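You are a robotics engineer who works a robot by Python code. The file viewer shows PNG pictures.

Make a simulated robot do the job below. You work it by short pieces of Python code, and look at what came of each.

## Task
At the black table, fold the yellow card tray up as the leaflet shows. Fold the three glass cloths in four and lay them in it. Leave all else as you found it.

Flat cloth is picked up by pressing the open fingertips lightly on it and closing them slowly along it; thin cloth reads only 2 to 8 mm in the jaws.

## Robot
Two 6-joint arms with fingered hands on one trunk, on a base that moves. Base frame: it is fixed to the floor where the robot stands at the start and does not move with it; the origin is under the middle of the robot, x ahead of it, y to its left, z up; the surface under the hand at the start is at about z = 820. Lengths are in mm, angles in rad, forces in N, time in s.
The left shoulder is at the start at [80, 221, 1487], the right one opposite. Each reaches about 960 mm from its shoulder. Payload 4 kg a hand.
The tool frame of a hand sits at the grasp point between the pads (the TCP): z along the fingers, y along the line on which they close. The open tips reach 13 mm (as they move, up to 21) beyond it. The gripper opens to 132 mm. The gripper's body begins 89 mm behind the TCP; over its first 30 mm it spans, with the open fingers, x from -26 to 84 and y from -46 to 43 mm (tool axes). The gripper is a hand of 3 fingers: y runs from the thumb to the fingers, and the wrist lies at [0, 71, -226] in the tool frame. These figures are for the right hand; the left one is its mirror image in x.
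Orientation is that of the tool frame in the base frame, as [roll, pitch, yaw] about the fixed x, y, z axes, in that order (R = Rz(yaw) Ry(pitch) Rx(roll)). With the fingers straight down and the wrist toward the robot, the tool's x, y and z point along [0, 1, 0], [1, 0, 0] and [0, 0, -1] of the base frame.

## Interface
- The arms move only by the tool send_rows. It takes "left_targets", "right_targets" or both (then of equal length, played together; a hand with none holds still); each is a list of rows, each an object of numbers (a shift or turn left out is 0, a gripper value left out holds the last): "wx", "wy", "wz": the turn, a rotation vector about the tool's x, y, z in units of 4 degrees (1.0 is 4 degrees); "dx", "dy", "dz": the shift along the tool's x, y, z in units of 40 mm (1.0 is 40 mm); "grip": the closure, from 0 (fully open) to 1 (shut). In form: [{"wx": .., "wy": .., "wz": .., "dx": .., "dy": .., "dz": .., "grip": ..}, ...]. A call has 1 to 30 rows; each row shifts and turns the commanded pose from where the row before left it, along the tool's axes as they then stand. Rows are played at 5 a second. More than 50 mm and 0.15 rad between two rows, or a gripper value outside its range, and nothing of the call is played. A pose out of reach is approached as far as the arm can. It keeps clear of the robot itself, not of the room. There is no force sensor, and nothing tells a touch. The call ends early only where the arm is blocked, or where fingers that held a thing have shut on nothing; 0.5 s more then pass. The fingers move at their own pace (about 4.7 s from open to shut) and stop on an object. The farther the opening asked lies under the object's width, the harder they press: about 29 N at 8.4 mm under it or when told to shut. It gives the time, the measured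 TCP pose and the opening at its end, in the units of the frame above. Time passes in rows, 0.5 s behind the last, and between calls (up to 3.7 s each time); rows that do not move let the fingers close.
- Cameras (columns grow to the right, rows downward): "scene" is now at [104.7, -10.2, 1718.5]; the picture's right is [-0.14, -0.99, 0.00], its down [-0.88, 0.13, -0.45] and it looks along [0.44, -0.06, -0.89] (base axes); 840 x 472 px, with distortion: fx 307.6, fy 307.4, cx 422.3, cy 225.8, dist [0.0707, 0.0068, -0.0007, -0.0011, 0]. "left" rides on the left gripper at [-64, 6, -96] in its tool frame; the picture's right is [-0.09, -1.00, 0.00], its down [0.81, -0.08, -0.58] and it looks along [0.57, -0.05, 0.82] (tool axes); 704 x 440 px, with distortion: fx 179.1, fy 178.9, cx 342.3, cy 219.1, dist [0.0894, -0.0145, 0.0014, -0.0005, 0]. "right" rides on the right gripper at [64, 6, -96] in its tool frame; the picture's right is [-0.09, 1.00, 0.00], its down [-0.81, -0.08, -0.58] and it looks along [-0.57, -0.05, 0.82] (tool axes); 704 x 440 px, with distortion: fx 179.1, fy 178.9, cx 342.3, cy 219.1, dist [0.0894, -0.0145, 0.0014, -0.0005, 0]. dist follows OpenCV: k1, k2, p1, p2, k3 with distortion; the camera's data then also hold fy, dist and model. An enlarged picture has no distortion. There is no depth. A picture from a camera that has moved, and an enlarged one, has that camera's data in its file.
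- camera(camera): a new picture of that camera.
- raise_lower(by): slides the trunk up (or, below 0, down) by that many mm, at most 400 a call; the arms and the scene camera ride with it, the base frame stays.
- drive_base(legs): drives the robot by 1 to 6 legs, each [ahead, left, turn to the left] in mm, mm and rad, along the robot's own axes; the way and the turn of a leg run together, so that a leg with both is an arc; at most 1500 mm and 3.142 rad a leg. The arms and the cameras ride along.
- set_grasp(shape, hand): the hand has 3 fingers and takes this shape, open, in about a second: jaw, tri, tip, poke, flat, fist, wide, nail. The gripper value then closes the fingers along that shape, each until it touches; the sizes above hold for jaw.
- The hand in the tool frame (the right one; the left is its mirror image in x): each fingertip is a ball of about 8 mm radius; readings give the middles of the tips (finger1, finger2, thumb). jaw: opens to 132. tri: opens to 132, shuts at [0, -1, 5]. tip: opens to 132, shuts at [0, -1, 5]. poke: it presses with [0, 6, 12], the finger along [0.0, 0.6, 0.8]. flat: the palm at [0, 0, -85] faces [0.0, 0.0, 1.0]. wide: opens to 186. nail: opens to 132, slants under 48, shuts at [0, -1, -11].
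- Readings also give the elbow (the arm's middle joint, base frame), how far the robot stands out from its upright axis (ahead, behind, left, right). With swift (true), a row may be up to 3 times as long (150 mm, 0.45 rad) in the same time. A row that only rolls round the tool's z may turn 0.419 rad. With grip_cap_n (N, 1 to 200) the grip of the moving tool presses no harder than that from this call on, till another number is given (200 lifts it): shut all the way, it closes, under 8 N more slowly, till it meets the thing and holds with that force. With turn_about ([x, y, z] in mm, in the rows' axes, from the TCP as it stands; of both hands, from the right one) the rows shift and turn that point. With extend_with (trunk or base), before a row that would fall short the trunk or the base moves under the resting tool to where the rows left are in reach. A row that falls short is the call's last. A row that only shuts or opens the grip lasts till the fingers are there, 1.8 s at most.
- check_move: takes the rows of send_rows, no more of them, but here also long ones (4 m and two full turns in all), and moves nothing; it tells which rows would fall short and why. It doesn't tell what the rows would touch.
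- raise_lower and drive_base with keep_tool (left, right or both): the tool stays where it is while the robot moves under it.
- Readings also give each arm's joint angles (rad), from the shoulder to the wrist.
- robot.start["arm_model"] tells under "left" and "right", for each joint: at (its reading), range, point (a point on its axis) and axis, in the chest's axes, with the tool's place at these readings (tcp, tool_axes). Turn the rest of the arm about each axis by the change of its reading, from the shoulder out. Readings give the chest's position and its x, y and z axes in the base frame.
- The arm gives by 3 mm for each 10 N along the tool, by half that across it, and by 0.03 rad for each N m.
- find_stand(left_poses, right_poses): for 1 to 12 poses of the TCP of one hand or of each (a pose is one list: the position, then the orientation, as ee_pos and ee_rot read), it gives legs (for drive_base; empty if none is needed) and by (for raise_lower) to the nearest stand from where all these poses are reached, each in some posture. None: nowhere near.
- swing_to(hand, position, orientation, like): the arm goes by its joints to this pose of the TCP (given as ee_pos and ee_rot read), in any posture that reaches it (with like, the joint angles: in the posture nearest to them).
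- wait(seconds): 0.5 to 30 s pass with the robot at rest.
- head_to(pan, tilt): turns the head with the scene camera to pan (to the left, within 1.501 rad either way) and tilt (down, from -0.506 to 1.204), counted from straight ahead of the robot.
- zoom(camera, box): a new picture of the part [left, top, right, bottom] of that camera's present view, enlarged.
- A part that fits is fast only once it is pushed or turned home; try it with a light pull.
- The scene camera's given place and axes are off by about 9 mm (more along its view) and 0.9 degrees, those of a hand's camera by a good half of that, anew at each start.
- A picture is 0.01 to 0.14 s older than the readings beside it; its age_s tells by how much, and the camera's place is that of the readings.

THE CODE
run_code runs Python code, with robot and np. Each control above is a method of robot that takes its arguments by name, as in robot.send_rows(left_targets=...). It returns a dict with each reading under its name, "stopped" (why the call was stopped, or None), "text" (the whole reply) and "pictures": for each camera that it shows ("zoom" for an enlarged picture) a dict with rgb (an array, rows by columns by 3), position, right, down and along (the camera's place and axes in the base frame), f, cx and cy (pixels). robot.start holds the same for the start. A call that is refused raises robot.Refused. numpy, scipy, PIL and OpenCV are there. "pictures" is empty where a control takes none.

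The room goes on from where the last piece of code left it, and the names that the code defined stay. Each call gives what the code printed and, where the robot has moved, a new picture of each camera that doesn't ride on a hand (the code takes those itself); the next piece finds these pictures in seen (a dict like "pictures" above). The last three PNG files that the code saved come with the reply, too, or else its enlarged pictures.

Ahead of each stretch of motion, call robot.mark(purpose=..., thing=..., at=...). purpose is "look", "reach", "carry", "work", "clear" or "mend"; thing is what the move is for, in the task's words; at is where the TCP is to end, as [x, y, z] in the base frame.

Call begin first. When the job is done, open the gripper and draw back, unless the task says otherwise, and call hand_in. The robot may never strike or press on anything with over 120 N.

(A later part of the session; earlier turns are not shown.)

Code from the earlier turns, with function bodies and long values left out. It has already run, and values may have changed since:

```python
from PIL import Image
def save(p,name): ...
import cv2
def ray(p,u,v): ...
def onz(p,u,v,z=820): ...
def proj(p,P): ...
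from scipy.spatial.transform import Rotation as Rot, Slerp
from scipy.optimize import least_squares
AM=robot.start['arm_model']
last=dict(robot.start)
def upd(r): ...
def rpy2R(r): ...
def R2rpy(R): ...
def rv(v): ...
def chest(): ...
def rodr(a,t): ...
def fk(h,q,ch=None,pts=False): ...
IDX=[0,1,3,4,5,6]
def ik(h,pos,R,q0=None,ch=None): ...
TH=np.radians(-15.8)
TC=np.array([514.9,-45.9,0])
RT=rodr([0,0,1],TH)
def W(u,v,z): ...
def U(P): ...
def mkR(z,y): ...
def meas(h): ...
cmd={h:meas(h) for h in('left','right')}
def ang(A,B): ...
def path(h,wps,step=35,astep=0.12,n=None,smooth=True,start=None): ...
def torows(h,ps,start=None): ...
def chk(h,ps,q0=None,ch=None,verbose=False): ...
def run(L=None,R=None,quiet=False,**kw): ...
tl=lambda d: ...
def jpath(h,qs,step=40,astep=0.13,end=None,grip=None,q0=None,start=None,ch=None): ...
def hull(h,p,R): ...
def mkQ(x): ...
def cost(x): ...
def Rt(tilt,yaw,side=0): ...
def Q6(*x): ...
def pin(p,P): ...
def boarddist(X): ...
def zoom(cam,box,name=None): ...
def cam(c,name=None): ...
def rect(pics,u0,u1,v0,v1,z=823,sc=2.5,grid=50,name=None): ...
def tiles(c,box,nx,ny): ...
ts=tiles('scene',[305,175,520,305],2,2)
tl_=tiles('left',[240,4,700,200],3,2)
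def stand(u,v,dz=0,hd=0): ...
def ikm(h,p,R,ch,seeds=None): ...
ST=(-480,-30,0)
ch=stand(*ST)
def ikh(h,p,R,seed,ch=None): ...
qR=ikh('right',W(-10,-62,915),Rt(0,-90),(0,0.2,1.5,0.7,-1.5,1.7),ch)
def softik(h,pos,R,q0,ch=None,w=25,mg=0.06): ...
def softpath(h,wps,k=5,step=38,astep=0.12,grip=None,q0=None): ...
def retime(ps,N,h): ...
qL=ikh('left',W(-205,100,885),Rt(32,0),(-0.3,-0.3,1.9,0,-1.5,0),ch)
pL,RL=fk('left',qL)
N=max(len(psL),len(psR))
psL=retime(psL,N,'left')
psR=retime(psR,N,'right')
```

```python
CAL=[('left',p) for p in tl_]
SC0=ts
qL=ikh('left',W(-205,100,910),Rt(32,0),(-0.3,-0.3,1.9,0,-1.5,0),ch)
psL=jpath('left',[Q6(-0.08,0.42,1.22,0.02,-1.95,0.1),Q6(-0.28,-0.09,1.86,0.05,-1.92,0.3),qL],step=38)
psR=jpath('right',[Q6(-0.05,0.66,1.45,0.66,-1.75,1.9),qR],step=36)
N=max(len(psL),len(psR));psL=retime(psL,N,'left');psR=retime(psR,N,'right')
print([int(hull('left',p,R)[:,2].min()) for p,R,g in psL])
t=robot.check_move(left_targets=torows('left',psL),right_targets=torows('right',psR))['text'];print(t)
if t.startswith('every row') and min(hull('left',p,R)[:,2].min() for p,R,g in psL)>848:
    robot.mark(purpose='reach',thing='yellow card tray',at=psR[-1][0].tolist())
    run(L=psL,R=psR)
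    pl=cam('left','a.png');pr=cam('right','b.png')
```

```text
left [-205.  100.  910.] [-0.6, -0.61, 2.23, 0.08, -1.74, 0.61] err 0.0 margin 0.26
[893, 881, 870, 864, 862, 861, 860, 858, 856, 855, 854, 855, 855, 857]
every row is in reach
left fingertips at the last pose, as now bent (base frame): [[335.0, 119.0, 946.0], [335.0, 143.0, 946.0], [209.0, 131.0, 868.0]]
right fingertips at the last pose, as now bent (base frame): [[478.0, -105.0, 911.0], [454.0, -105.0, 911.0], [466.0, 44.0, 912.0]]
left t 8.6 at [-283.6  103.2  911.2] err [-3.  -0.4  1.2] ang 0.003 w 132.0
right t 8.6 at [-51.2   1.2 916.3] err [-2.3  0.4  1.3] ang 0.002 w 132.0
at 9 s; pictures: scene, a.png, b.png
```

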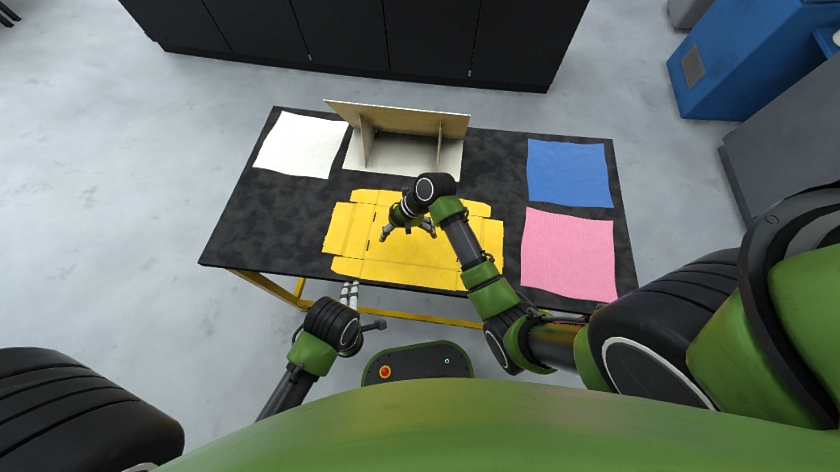

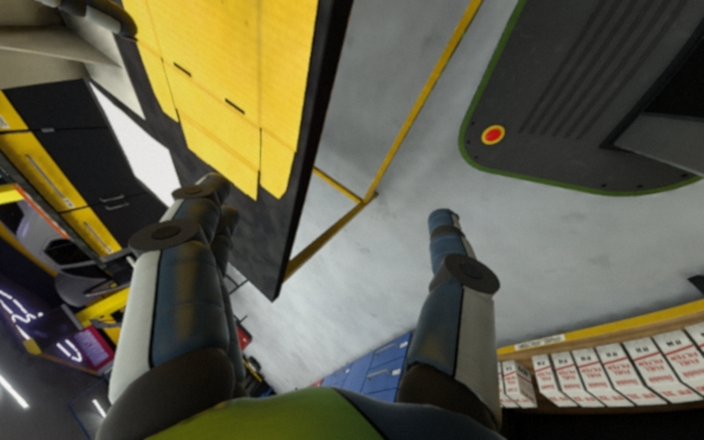

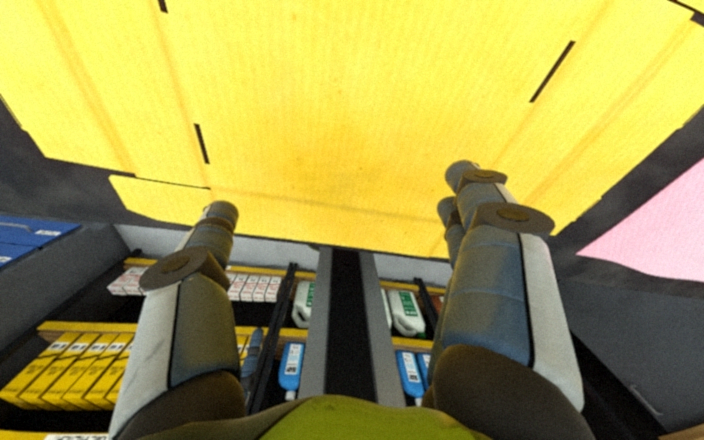

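```python
CAL+=[('left',p) for p in tiles('left',[110,4,335,215],2,2)]+[('right',p) for p in tiles('right',[4,4,700,270],4,2)]
SC1=tiles('scene',[190,95,650,325],4,3)
rect(SC1,-220,520,-720,660,z=821,sc=1.3,grid=100,name='a.png')
def leg_to(u,v,hd=0):
    x,y,th=last['robot x, y, heading'];P=W(u,v,0);d=rodr([0,0,1],-th)@np.array([P[0]-x,P[1]-y,0]);t=TH+np.radians(hd)-th
    V=np.eye(2) if abs(t)<1e-4 else np.array([[np.sin(t),-(1-np.cos(t))],[1-np.cos(t),np.sin(t)]])/t
    a=np.linalg.solve(V,d[:2]);return [float(a[0]),float(a[1]),float(t)]
def sync():
    for h in cmd: cmd[h]=meas(h)
lg=leg_to(-480,-30);print(lg)
robot.mark(purpose='reach',thing='yellow card tray',at=W(-10,-62,915).tolist())
r=upd(robot.drive_base(legs=[lg]));print(r['text']);sync()
print(U(cmd['left'][0]),U(cmd['right'][0]))
```

```text
[38.40840815675907, 63.086829246136226, -0.27576202181510406]
time_s: 10.4
left_ee_pos: [342.8, 108.9, 910.9]
left_ee_rot: [2.585, 0.001, 1.294]
left_gripper_width: 132.0
left_shape: jaw
left_fingertips: [[-11.5, 74.3, 5.1], [11.5, 74.4, 4.8], [0.0, -74.9, 3.5]]
left_joint angles: [-0.611, -0.616, 0.0, 2.243, 0.082, -1.74, 0.623]
left_elbow: [68.0, 392.0, 1159.0]
right_ee_pos: [486.5, -100.6, 916.5]
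right_ee_rot: [3.14, 0.002, -0.279]
right_gripper_width: 132.0
right_shape: jaw
right_fingertips: [[11.9, 74.0, 5.2], [-11.7, 73.1, 4.9], [0.7, -74.6, 4.0]]
right_joint angles: [-0.3, 0.059, 0.0, 1.703, 0.661, -1.531, 1.923]
right_elbow: [123.0, -176.0, 1115.0]
trunk travel left (down, up): [-740.0, 100.0]
robot x, y, heading: [47.5, 59.1, -0.284]
stands out: [560.0, 290.0, 400.0, 310.0]
chest position: [49.4, 58.4, 1487.1]
chest axes: [[0.9611, -0.2761, -0.0015], [0.2761, 0.9611, -0.001], [0.0017, 0.0006, 1.0]]
head pan, tilt: [-0.143, 1.103]
[-207.7  102.1  910.9] [-12.4 -60.4 916.5]
at 10 s; pictures: scene, a.png
```

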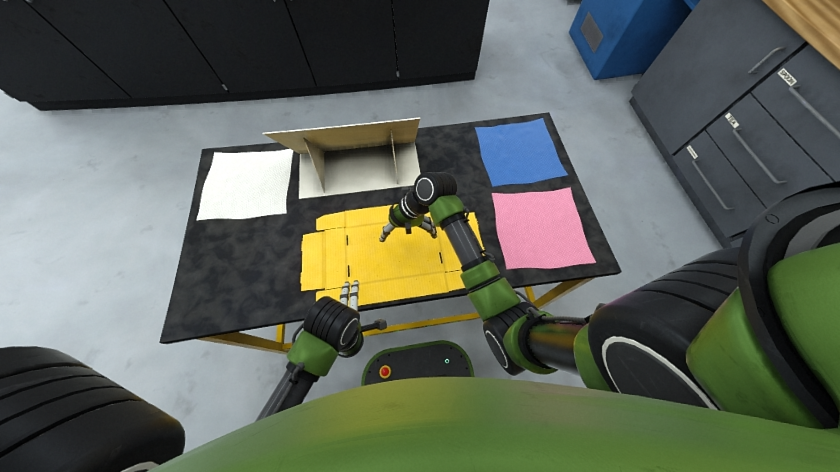

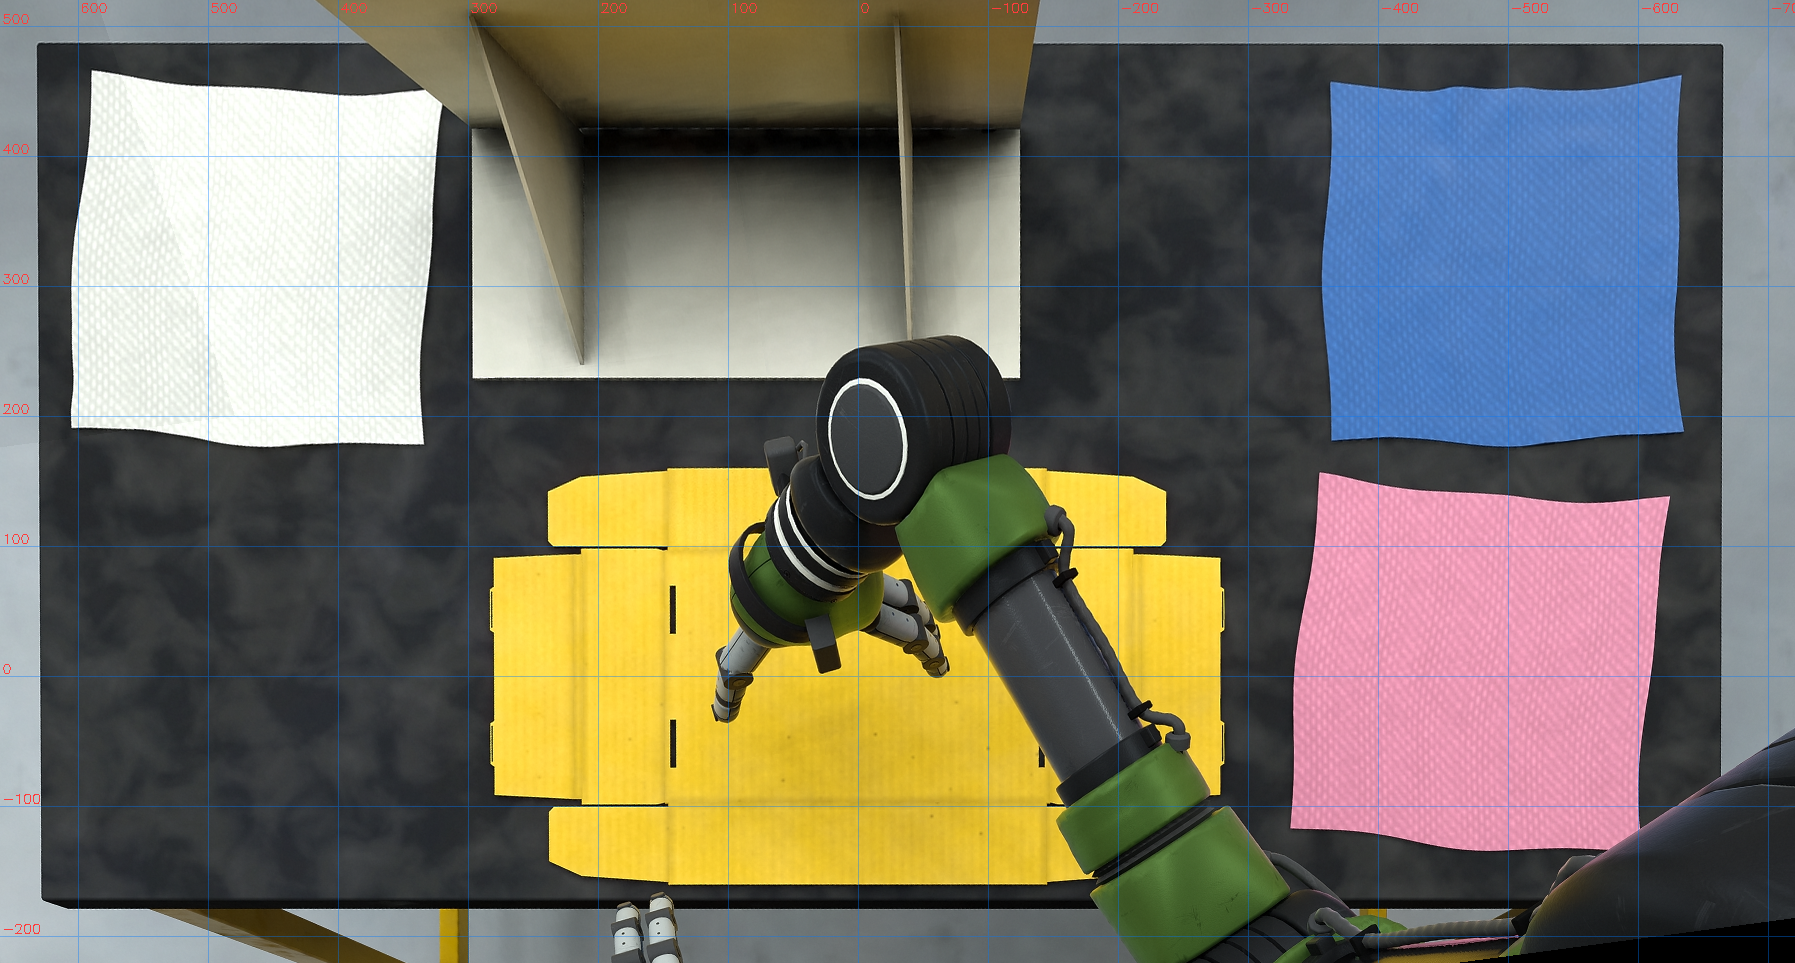

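```python
from scipy.ndimage import map_coordinates
CAL+=[('left',p) for p in tiles('left',[110,4,400,250],3,2)]+[('right',p) for p in tiles('right',[4,4,700,270],4,2)]
SC2=tiles('scene',[295,195,495,310],2,2)
ALL=CAL+[('scene',p) for p in SC0+SC2]
quad=[(159.8,0),(159.8,145.5),(157.6,145.5),(152.8,212.2),(141.6,237.2),(103.8,237.2),(100,233.4)]
segs=[]
def addseg(a,b,inside):
    for su in(1,-1):
        for sv in(1,-1):
            s=np.array([su,sv]);segs.append((np.array(a)*s,np.array(b)*s,np.array(inside)*s))
addseg((159.8,0),(159.8,143),(-1,0));addseg((157.4,149),(153,210),(-1,0));addseg((139,237.2),(106,237.2),(0,-1))
addseg((100,216),(100,232),(1,0));addseg((92.6,240),(91,277),(-1,0));addseg((88,279),(71,279),(0,-1));addseg((31,279),(0,279),(0,-1))
addseg((35,143.8),(67,143.8),(0,1));addseg((35,139.2),(67,139.2),(0,-1))
MP=[];MT=[];MI=[]
for a,b,i in segs:
    n=max(2,int(np.linalg.norm(b-a)/7))
    for t in np.linspace(0,1,n): MP.append(a+(b-a)*t);MT.append((b-a)/np.linalg.norm(b-a));MI.append(i)
MP,MT,MI=map(np.array,(MP,MT,MI))
CERR={c:np.zeros(6) for c in('left','right','scene')}
def fixcam(c,p,e=None):
    e=CERR[c] if e is None else e
    A=np.stack([p['right'],p['down'],p['along']],1).astype(float)
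    u_,_,vt=np.linalg.svd(A);A=u_@vt
    B=A@rv(e[3:]/1000);q=dict(p);q['position']=np.array(p['position'])+A@e[:3];q['right'],q['down'],q['along']=B.T
    return q
def model(x,M):
    c,s=np.cos(x[2]/1000),np.sin(x[2]/1000);M=M*(1+x[4]/1000)
    return TC+np.stack([x[0]+c*M[:,0]-s*M[:,1],x[1]+s*M[:,0]+c*M[:,1],np.full(len(M),x[3])],1)@RT.T
def yel(p):
    im=np.asarray(p['rgb']).astype(np.float32);return (im[...,0]+im[...,1])/2-im[...,2]
YE=[yel(p) for c,p in ALL]
def findedges(x,rng):
    obs=[]
    for k,(c,p) in enumerate(ALL):
        q=fixcam(c,p,x[5+6*['left','right','scene'].index(c):][:6]);P=model(x,MP)
        zc=(P-q['position'])@q['along'];uv=pin(q,P);t=pin(q,model(x,MP+MT))-uv;ii=pin(q,model(x,MP+MI))-uv
        t/=np.linalg.norm(t,axis=1)[:,None];n=np.stack([-t[:,1],t[:,0]],1);sc=(n*ii).sum(1);n*=np.sign(sc)[:,None];sc=np.abs(sc)
        H,Wd=YE[k].shape
        for j in np.where((zc>20)&(uv[:,0]>8)&(uv[:,1]>8)&(uv[:,0]<Wd-8)&(uv[:,1]<H-8)&(sc>0.5))[0]:
            s=np.arange(-rng*sc[j]-2,rng*sc[j]+2,0.25);pts=uv[j]+s[:,None]*n[j]
            y=map_coordinates(YE[k],[pts[:,1],pts[:,0]],order=1,mode='nearest')
            if y.max()<90 or y.min()>35: continue
            th=y.max()*0.55;cr=np.where((y[:-1]<th)&(y[1:]>=th))[0]
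            if len(cr)!=1: continue
            i=cr[0];obs.append((k,j,uv[j]+n[j]*(s[i]+0.25*(th-y[i])/(y[i+1]-y[i])),n[j],sc[j]))
    return obs
def fit(x,obs):
    K=np.array([o[0] for o in obs]);J=np.array([o[1] for o in obs]);E=np.array([o[2] for o in obs]);Nn=np.array([o[3] for o in obs]);S=np.array([o[4] for o in obs])
    def f(x):
        P=model(x,MP);r=np.zeros(len(K))
        for k in np.unique(K):
            c,p=ALL[k];m=K==k;q=fixcam(c,p,x[5+6*['left','right','scene'].index(c):][:6])
            r[m]=((pin(q,P[J[m]])-E[m])*Nn[m]).sum(1)/S[m]
        r=np.sign(r)*np.sqrt(2*0.25*np.log1p(r*r/0.5))
        return np.r_[r/1.5,x[5:8]/3,x[8:11]/6,x[11:14]/3,x[14:17]/6,x[17:20]/6,x[20:23]/10]
    s=least_squares(f,x);return s
x=np.r_[-1,0,0,822,0,np.zeros(18)]
for rng in(7,5,3,2):
    obs=findedges(x,rng);s=fit(x,obs);x=s.x;print(len(obs),np.sqrt(np.mean((s.fun[:-18]*1.5)**2)).round(2),x[:5],x[5:11],x[11:17],x[17:])
print('sd',np.sqrt(np.diag(np.linalg.inv(s.jac.T@s.jac))))
XB=x.copy()
for i,c in enumerate(['left','right','scene']): CERR[c]=x[5+6*i:11+6*i].copy()
```

```text
845 0.31 [ -9.6 -10.3  -2.4 822.5   1.1] [ 4.3 -0.6 -5.6  4.4  3.6 -1.1] [2.5 2.6 2.4 3.3 3.6 5.7] [ 6.6  6.4 -6.6 -2.7  3.2  2.6]
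1005 0.2 [-10.  -10.5  -2.3 822.4   1.2] [ 4.8 -0.7 -5.7  4.3  3.5 -1.4] [2.7 2.6 2.6 2.9 2.7 7.5] [ 6.8  6.8 -6.8 -2.8  3.2  2.5]
1000 0.2 [-10.  -10.5  -2.2 822.4   1.3] [ 4.8 -0.6 -5.7  4.3  3.5 -1.5] [2.7 2.6 2.7 3.  2.7 7.4] [ 6.8  6.7 -6.8 -2.9  3.2  2.5]
997 0.19 [-10.  -10.5  -2.2 822.4   1.3] [ 4.8 -0.7 -5.7  4.3  3.6 -1.4] [2.7 2.6 2.7 3.  2.7 7.4] [ 6.8  6.7 -6.8 -2.9  3.2  2.5]
sd [0.8 0.6 1.8 1.2 2.1 1.1 1.3 1.1 1.1 1.  1.1 0.8 0.9 1.6 1.9 1.5 1.6 2.4
 2.2 2.7 1.8 2.4 1.7]
at 10 s; pictures: 101_zoom.png, 102_zoom.png, 103_zoom.png
```

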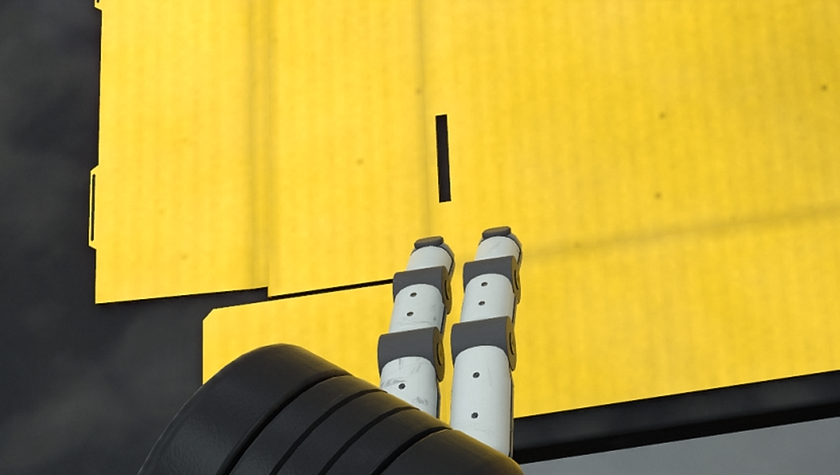

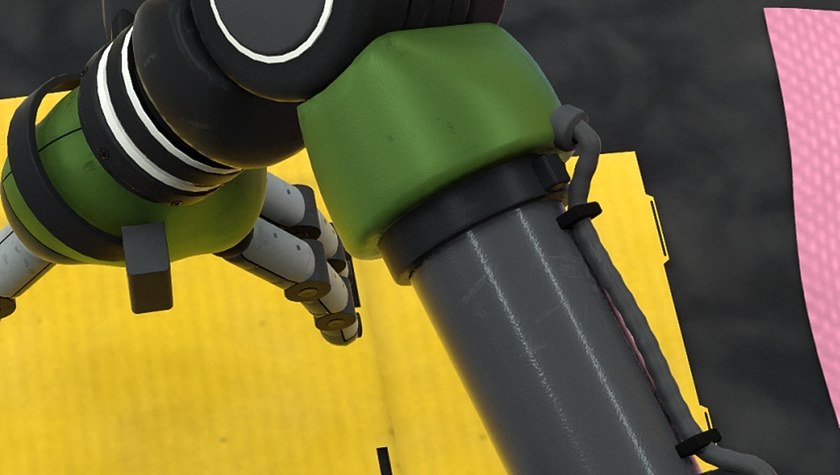

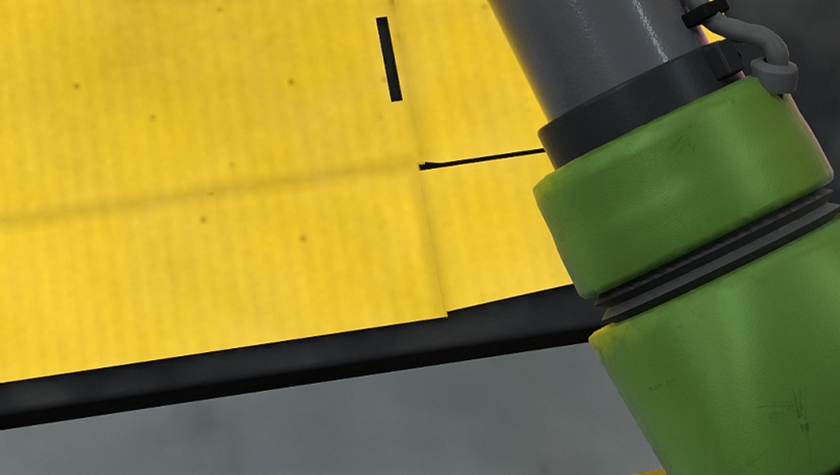

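```python
TC=W(XB[0],XB[1],0);TH=TH+XB[2]/1000;RT=rodr([0,0,1],TH)
def zoom(c,box,name=None):
    z=fixcam(c,robot.zoom(camera=c,box=[int(round(b)) for b in box])['pictures']['zoom'])
    if name: save(z,name)
    return z
def cam(c,name=None):
    p=fixcam(c,robot.camera(camera=c)['pictures'][c])
    if name: save(p,name)
    return p
def boarddist(X):
    o=np.array([421,0,820.]);e=np.array([-153,0,265.]);Le=np.linalg.norm(e);e/=Le
    d=X-o;s=np.clip(d@e,0,Le);v=np.clip(d[:,1],-130,300)
    return np.linalg.norm(d-s[:,None]*e-v[:,None]*np.array([0,1,0]),axis=1)
def tips(h):
    p,R=meas(h);return np.array([U(p+R@np.array(t)) for t in last[h+'_fingertips']])
zz=fixcam('scene',SC2[3]);print('edge',U(onz(zz,300,430,819.6)),U(onz(fixcam('scene',SC2[1]),700,405,819.6)))
robot.mark(purpose='reach',thing='yellow card tray',at=W(0,-60,852).tolist())
upd(robot.set_grasp(shape='nail',hand='left'))
psR=path('right',[(W(0,-60,852),Rt(0,-90),0.25)],n=10)
psL=path('left',[(W(-215,95,870),Rt(32,0),0.67)],n=10)
chk('right',psR);chk('left',psL)
run(L=psL,R=psR)
for h in('left','right'): print(h,last[h+'_fingertips'],tips(h))
cam('left','a.png');cam('right','b.png');
```

```text
edge [-194.1  -82.3  819.6] [-164.8   48.6  819.6]
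right rows 10 ik err 0.0 margin 0.49 max dq 0.04 end q [-0.27, 0.07, 1.49, 0.68, -1.4, 1.78]
left rows 10 ik err 0.0 margin 0.27 max dq 0.02 end q [-0.74, -0.6, 2.11, 0.1, -1.62, 0.75]
left t 14.0 at [-215.1   95.1  870.1] err [-0.1  0.1  0.1] ang 0.002 w 43.8
right t 14.0 at [ -0.7 -60.3 851.6] err [-0.7 -0.3 -0.4] ang 0.003 w 99.9
left [[-11.4, 29.3, -10.1], [12.1, 30.0, -11.0], [0.1, -32.1, -12.2]] [[-195.6   83.7  894.2]
 [-195.5  107.2  895.3]
 [-248.8   95.1  863.5]]
right [[11.7, 57.2, 5.3], [-11.6, 56.9, 4.8], [-0.2, -58.5, 5.1]] [[  10.9 -117.6  846.4]
 [ -12.4 -117.2  846.9]
 [  -0.9   -1.9  846.4]]
at 14 s; pictures: scene, a.png, b.png
```

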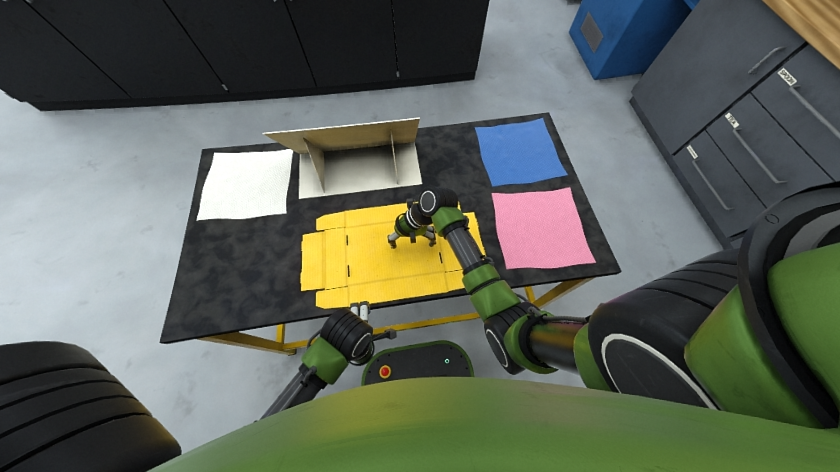

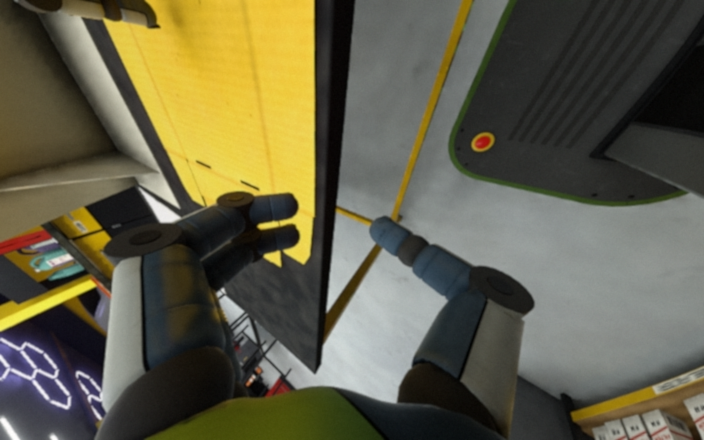

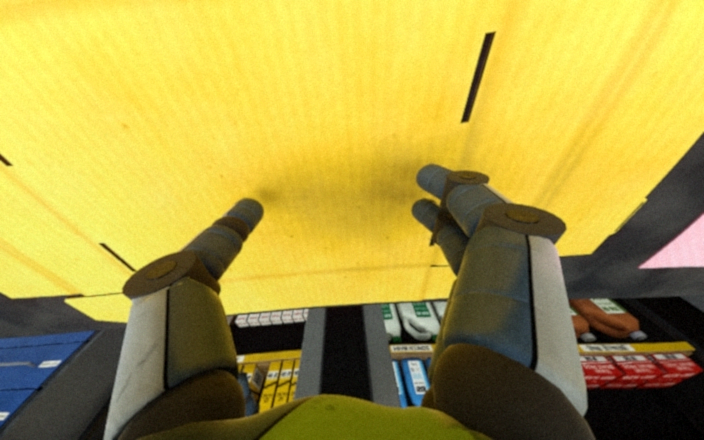

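```python
def sideview(h,xplane,y0=-70,y1=70,z0=-90,z1=25,sc=7,box=None):
    p,R=meas(h)
    yy,zz=np.meshgrid(np.arange(y0,y1,1/sc),np.arange(z0,z1,1/sc))
    P=p+np.stack([np.full(yy.size,xplane),yy.ravel(),zz.ravel()],1)@R.T
    c0=cam(h);uv=proj(c0,P[::97]);b=[max(0,uv[:,0].min()),max(0,uv[:,1].min()),min(703,uv[:,0].max()),min(439,uv[:,1].max())]
    pics=[c0]+tiles(h,[b[0]+4,b[1]+4,b[2]-4,min(b[3],330)-4],3,2)
    out=np.zeros(yy.shape+(3,),np.uint8)
    for q in sorted(pics,key=lambda z:z['f']):
        uv=(proj(q,P) if q.get('dist') is not None else pin(q,P)).reshape(yy.shape+(2,)).astype(np.float32);im=np.asarray(q['rgb']).astype(np.uint8)
        m=(uv[...,0]>1)&(uv[...,1]>1)&(uv[...,0]<im.shape[1]-2)&(uv[...,1]<im.shape[0]-2)
        out[m]=cv2.remap(im,uv[...,0],uv[...,1],cv2.INTER_CUBIC)[m]
    out=(255*(out/255.)**0.6).astype(np.uint8);ov=out.copy()
    for y in range(int(np.ceil(y0/10))*10,y1,10):
        cv2.line(ov,(int((y-y0)*sc),0),(int((y-y0)*sc),ov.shape[0]),(0,120,255),1)
        for o in(out,ov): cv2.putText(o,str(y),(int((y-y0)*sc)+2,12),0,0.45,(255,0,0),1)
    for z in range(int(np.ceil(z0/10))*10,z1,10):
        cv2.line(ov,(0,int((z-z0)*sc)),(ov.shape[1],int((z-z0)*sc)),(0,120,255),1)
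        for o in(out,ov): cv2.putText(o,str(z),(2,int((z-z0)*sc)-2),0,0.45,(255,0,0),1)
    out=cv2.addWeighted(out,0.65,ov,0.35,0)
    for t in last[h+'_fingertips']:
        if abs(t[0]-xplane)<4: cv2.circle(out,(int((t[1]-y0)*sc),int((t[2]-z0)*sc)),int(8*sc),(255,0,0),1)
    return out
a=sideview('left',0,-80,0);b=sideview('left',-11.5,0,80)
Image.fromarray(np.hstack([a,b])).save('a.png')
zoom('right',[215,180,315,260],'b.png')
zoom('left',[100,0,200,50],'c.png');
```

```text
at 14 s; pictures: a.png, b.png, c.png
```

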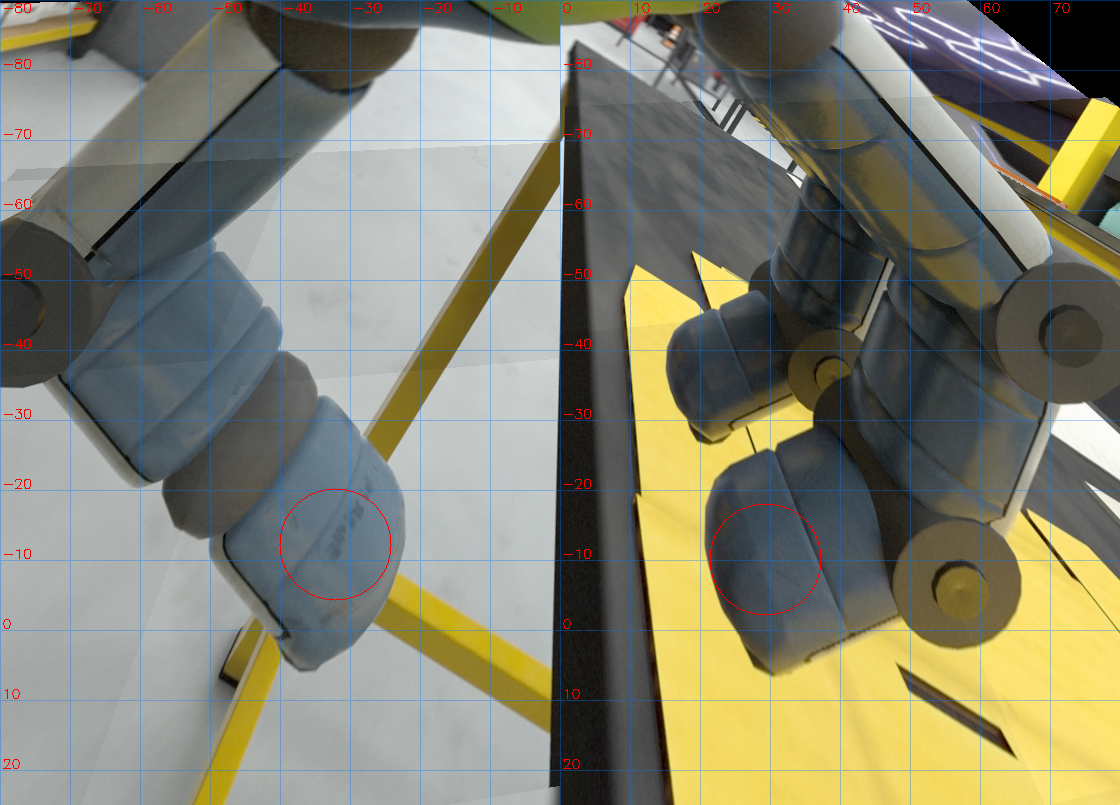

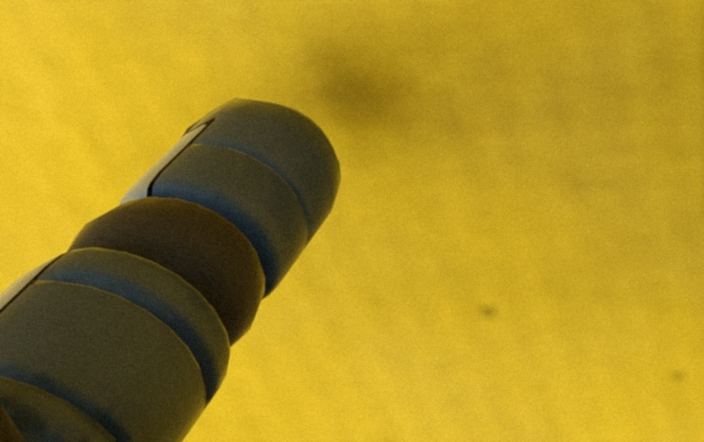

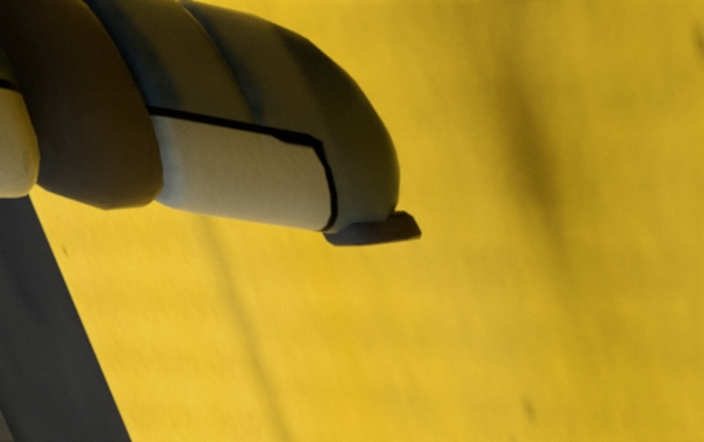

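```python
robot.mark(purpose='work',thing='yellow card tray',at=W(0,-60,834).tolist())
run(R=[(W(0,-60,z),Rt(0,-90),None) for z in (843,837,834)])
print(last['right_fingertips'],tips('right'))
zoom('left',[60,0,260,100],'a.png');cam('right','b.png');
```

```text
right t 14.9 at [ -0.9 -59.9 836.4] err [-0.9  0.1  2.4] ang 0.006 w 99.9
[[12.2, 57.8, 5.8], [-12.2, 57.6, 4.3], [0.2, -58.0, 4.1]] [[  11.1 -117.7  830.9]
 [ -13.3 -117.5  832.4]
 [  -0.5   -1.9  832. ]]
at 15 s; pictures: scene, a.png, b.png
```

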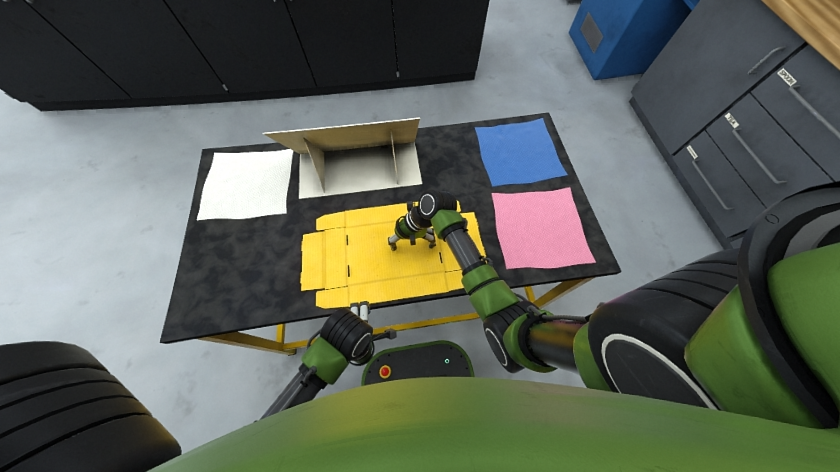

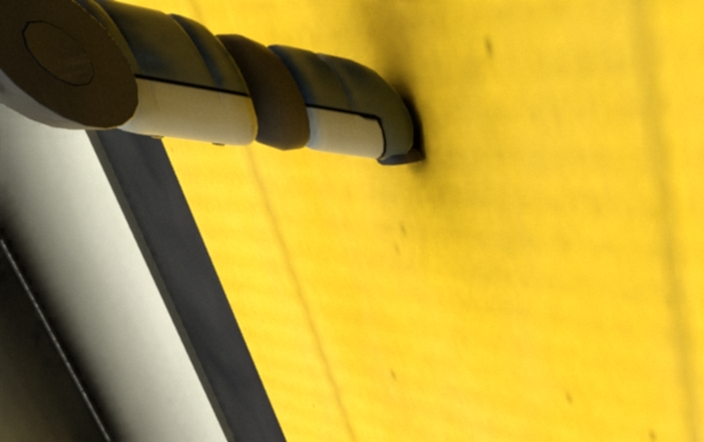

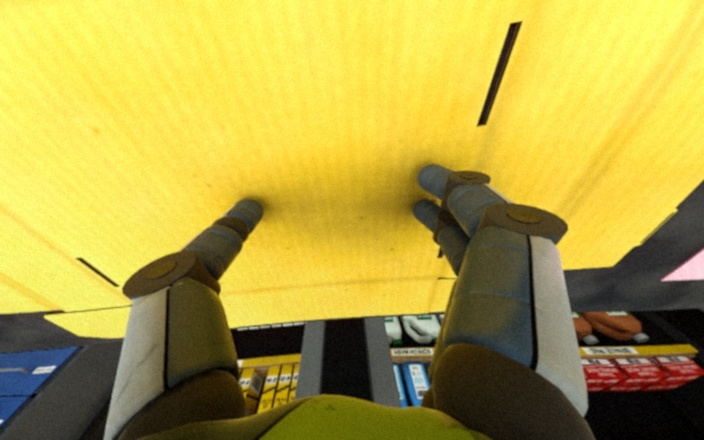

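```python
TB=np.array([0,-32,-12.]);FB=np.array([0,29.6,-10.5])
def at(pt,R,off,g=None): return (W(*pt)-R@np.array(off,float),R,g)
robot.mark(purpose='work',thing='yellow card tray',at=W(-35,-60,833.5).tolist())
psR=path('right',[(W(-35,-60,833.5),Rt(0,-90))],n=6)
psL=path('left',[at((-216,105,812),Rt(34,0),TB)],n=6)
chk('left',psL)
run(L=psL,R=psR);print(tips('left'))
def topview(name='a.png',z=822.5,u0=-230,u1=200,v0=-320,v1=320,sc=2.0):
    c=cam('scene');uv=proj(c,[W(u,v,z) for u in(u0,u1) for v in(v0,v1)])
    T=tiles('scene',[uv[:,0].min(),uv[:,1].min(),uv[:,0].max(),uv[:,1].max()],2,2)
    rect(T,u0,u1,v0,v1,z=z,sc=sc,name=name);return T
T=topview();cam('left','b.png');
```

```text
left rows 6 ik err 0.0 margin 0.41 max dq 0.04 end q [-0.61, -0.53, 1.92, 0.06, -1.48, 0.6]
left t 16.6 at [-183.4  105.3  819.9] err [-0.6  0.3 -0. ] ang 0.004 w 43.8
right t 16.6 at [-33.8 -60.4 836.2] err [ 1.2 -0.4  2.7] ang 0.007 w 99.9
[[-164.6   93.9  844.6]
 [-164.6  117.4  845.7]
 [-216.9  105.3  812.2]]
at 17 s; pictures: scene, a.png, b.png
```

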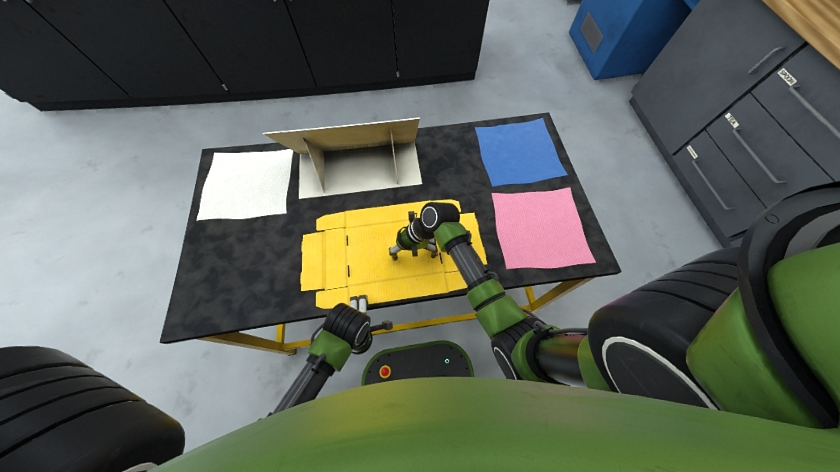

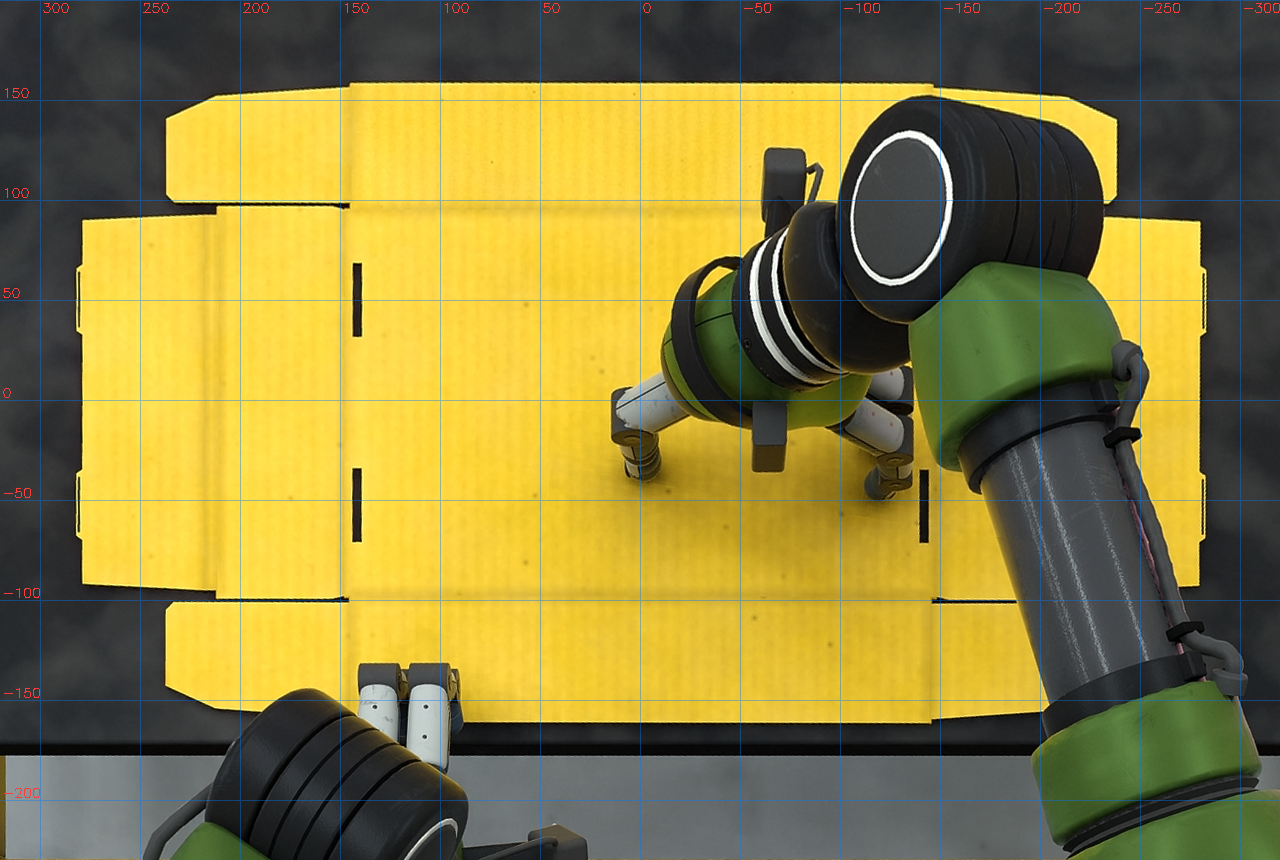

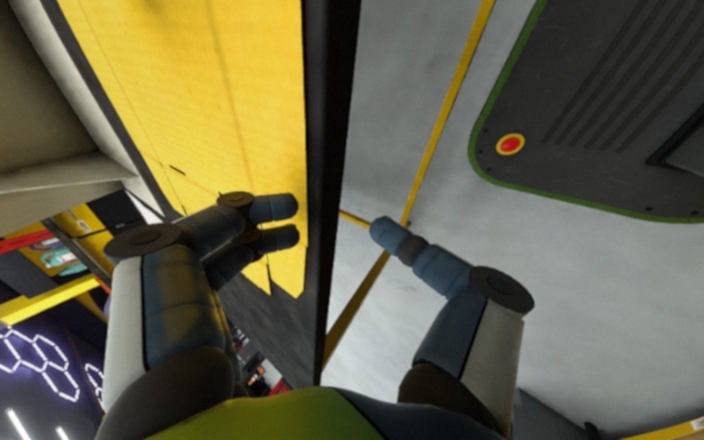

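```python
TN=np.array([0,-31.3,0.5]);FN=np.array([0,23.7,1.0])
R25=Rt(25,0)
robot.mark(purpose='reach',thing='yellow card tray, near long wall',at=at((-167,105,818),R25,TN)[0].tolist())
psL=path('left',[at((-198,105,826),Rt(29,0),TN),at((-168,105,828),R25,TN)],n=4)+[at((-167.5,105,z),R25,TN) for z in(822,818.5)]
chk('left',psL)
run(L=psL,R=[(W(-34.5,-60,832),Rt(0,-90),None)]);print(tips('left'))
zoom('left',[300,170,440,270],'a.png')
c=cam('right');uv=proj(c,W(-165,105,822))[0];print(uv)
zoom('right',[uv[0]-55,uv[1]-45,uv[0]+55,uv[1]+25],'b.png');
```

```text
left rows 6 ik err 0.0 margin 0.23 max dq 0.11 end q [-0.42, -0.36, 1.88, 0.11, -1.76, 0.42]
left t 18.2 at [-139.4  104.8  832.6] err [-0.1 -0.2  0.4] ang 0.006 w 43.8
right t 18.2 at [-33.8 -60.3 836.1] err [ 0.7 -0.3  4.1] ang 0.007 w 99.0
[[-117.2   93.4  854.2]
 [-117.   116.9  855.4]
 [-173.6  105.   829.9]]
[197.8 318. ]
at 18 s; pictures: scene, a.png, b.png
```

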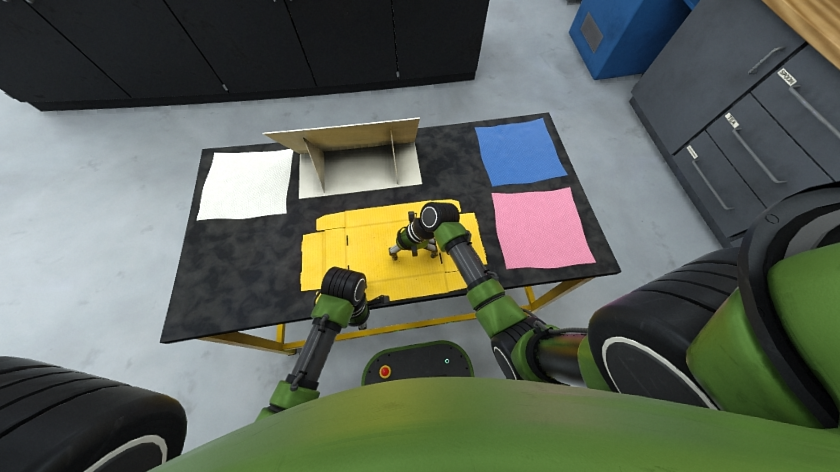

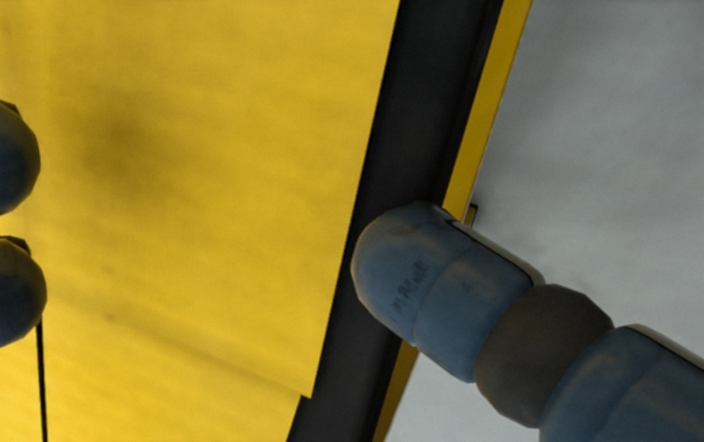

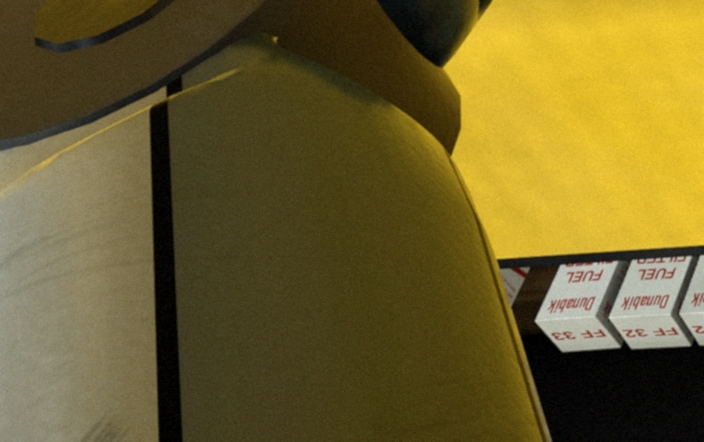

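```python
robot.mark(purpose='work',thing='yellow card tray, near long wall',at=at((-158,105,816.5),R25,TN)[0].tolist())
run(L=[at((-167,105,816.5),R25,TN),at((-164,105,816.5),R25,TN),at((-161,105,816.5),R25,TN),at((-158,105,816.5),R25,TN)]);print(tips('left'),last['left_fingertips'])
zoom('left',[300,170,440,270],'a.png');T=topview('b.png')
```

```text
left t 19.5 at [-132.4  104.5  831.6] err [-2.6 -0.5  1.4] ang 0.003 w 44.0
[[-110.1   93.1  853.1]
 [-109.9  116.6  854.2]
 [-166.7  104.7  829.2]] [[-11.4, 29.3, -10.1], [12.1, 30.0, -11.0], [0.1, -32.1, -12.2]]
at 20 s; pictures: scene, a.png, b.png
```

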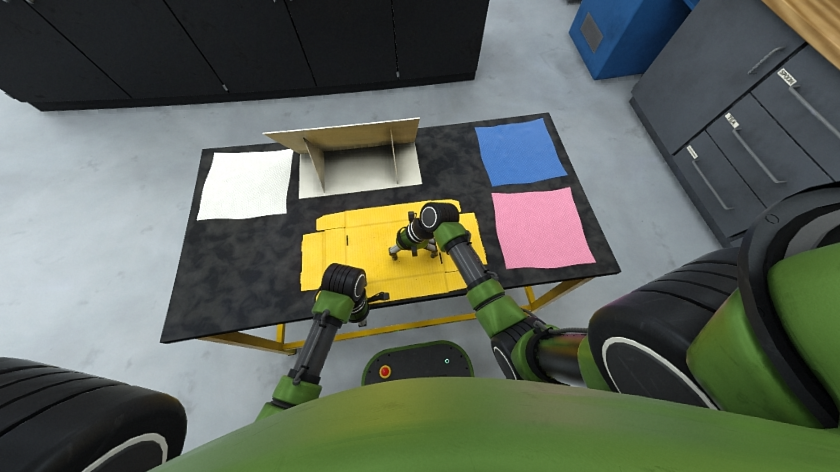

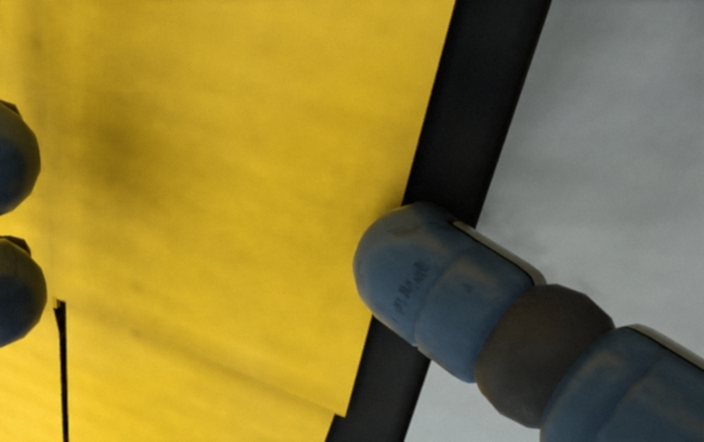

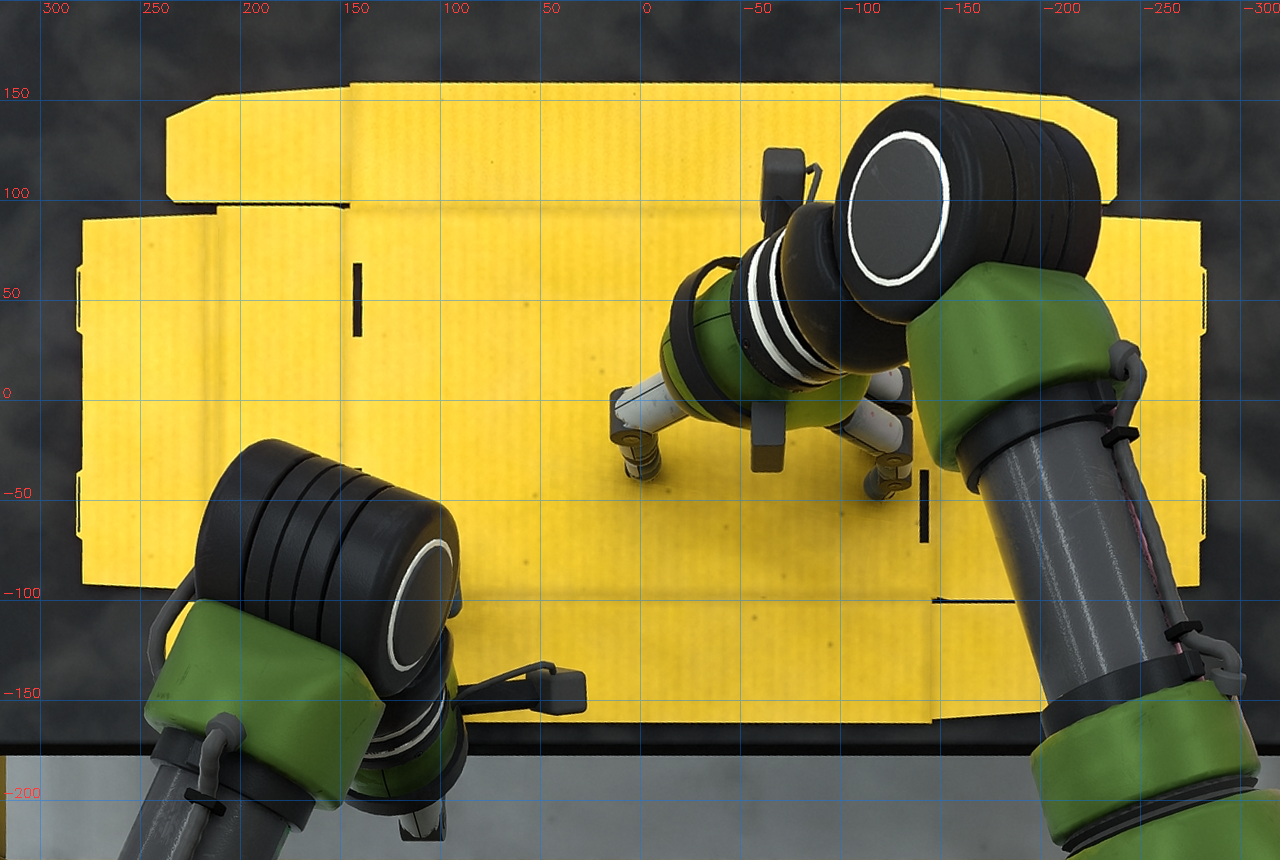

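```python
def arc(uc,sgn,th,r,off=0,zc=821):
    t=np.radians(th);return uc+sgn*(r*np.cos(t)+off*np.sin(t)),zc+r*np.sin(t)-off*np.cos(t)
ps=[at((-155,105,816.7),R25,TN)]*2
for th,r in((3,58.5),(8,58.5),(14,58.5),(20,58)):
    u,z=arc(-97,-1,th,r,2.5);ps.append(at((u,105,z),R25,TN))
run(L=ps);print(tips('left'),last['left_fingertips'])
cam('left','a.png');T=topview('b.png')
```

```text
left t 21.4 at [-124.8  104.5  852.8] err [-0.6 -0.5  0.6] ang 0.004 w 43.1
[[-102.6   93.1  874.4]
 [-102.4  116.6  875.5]
 [-159.1  104.6  850.2]] [[-11.4, 29.3, -10.1], [12.1, 30.0, -11.0], [0.1, -32.1, -12.2]]
at 21 s; pictures: scene, a.png, b.png
```

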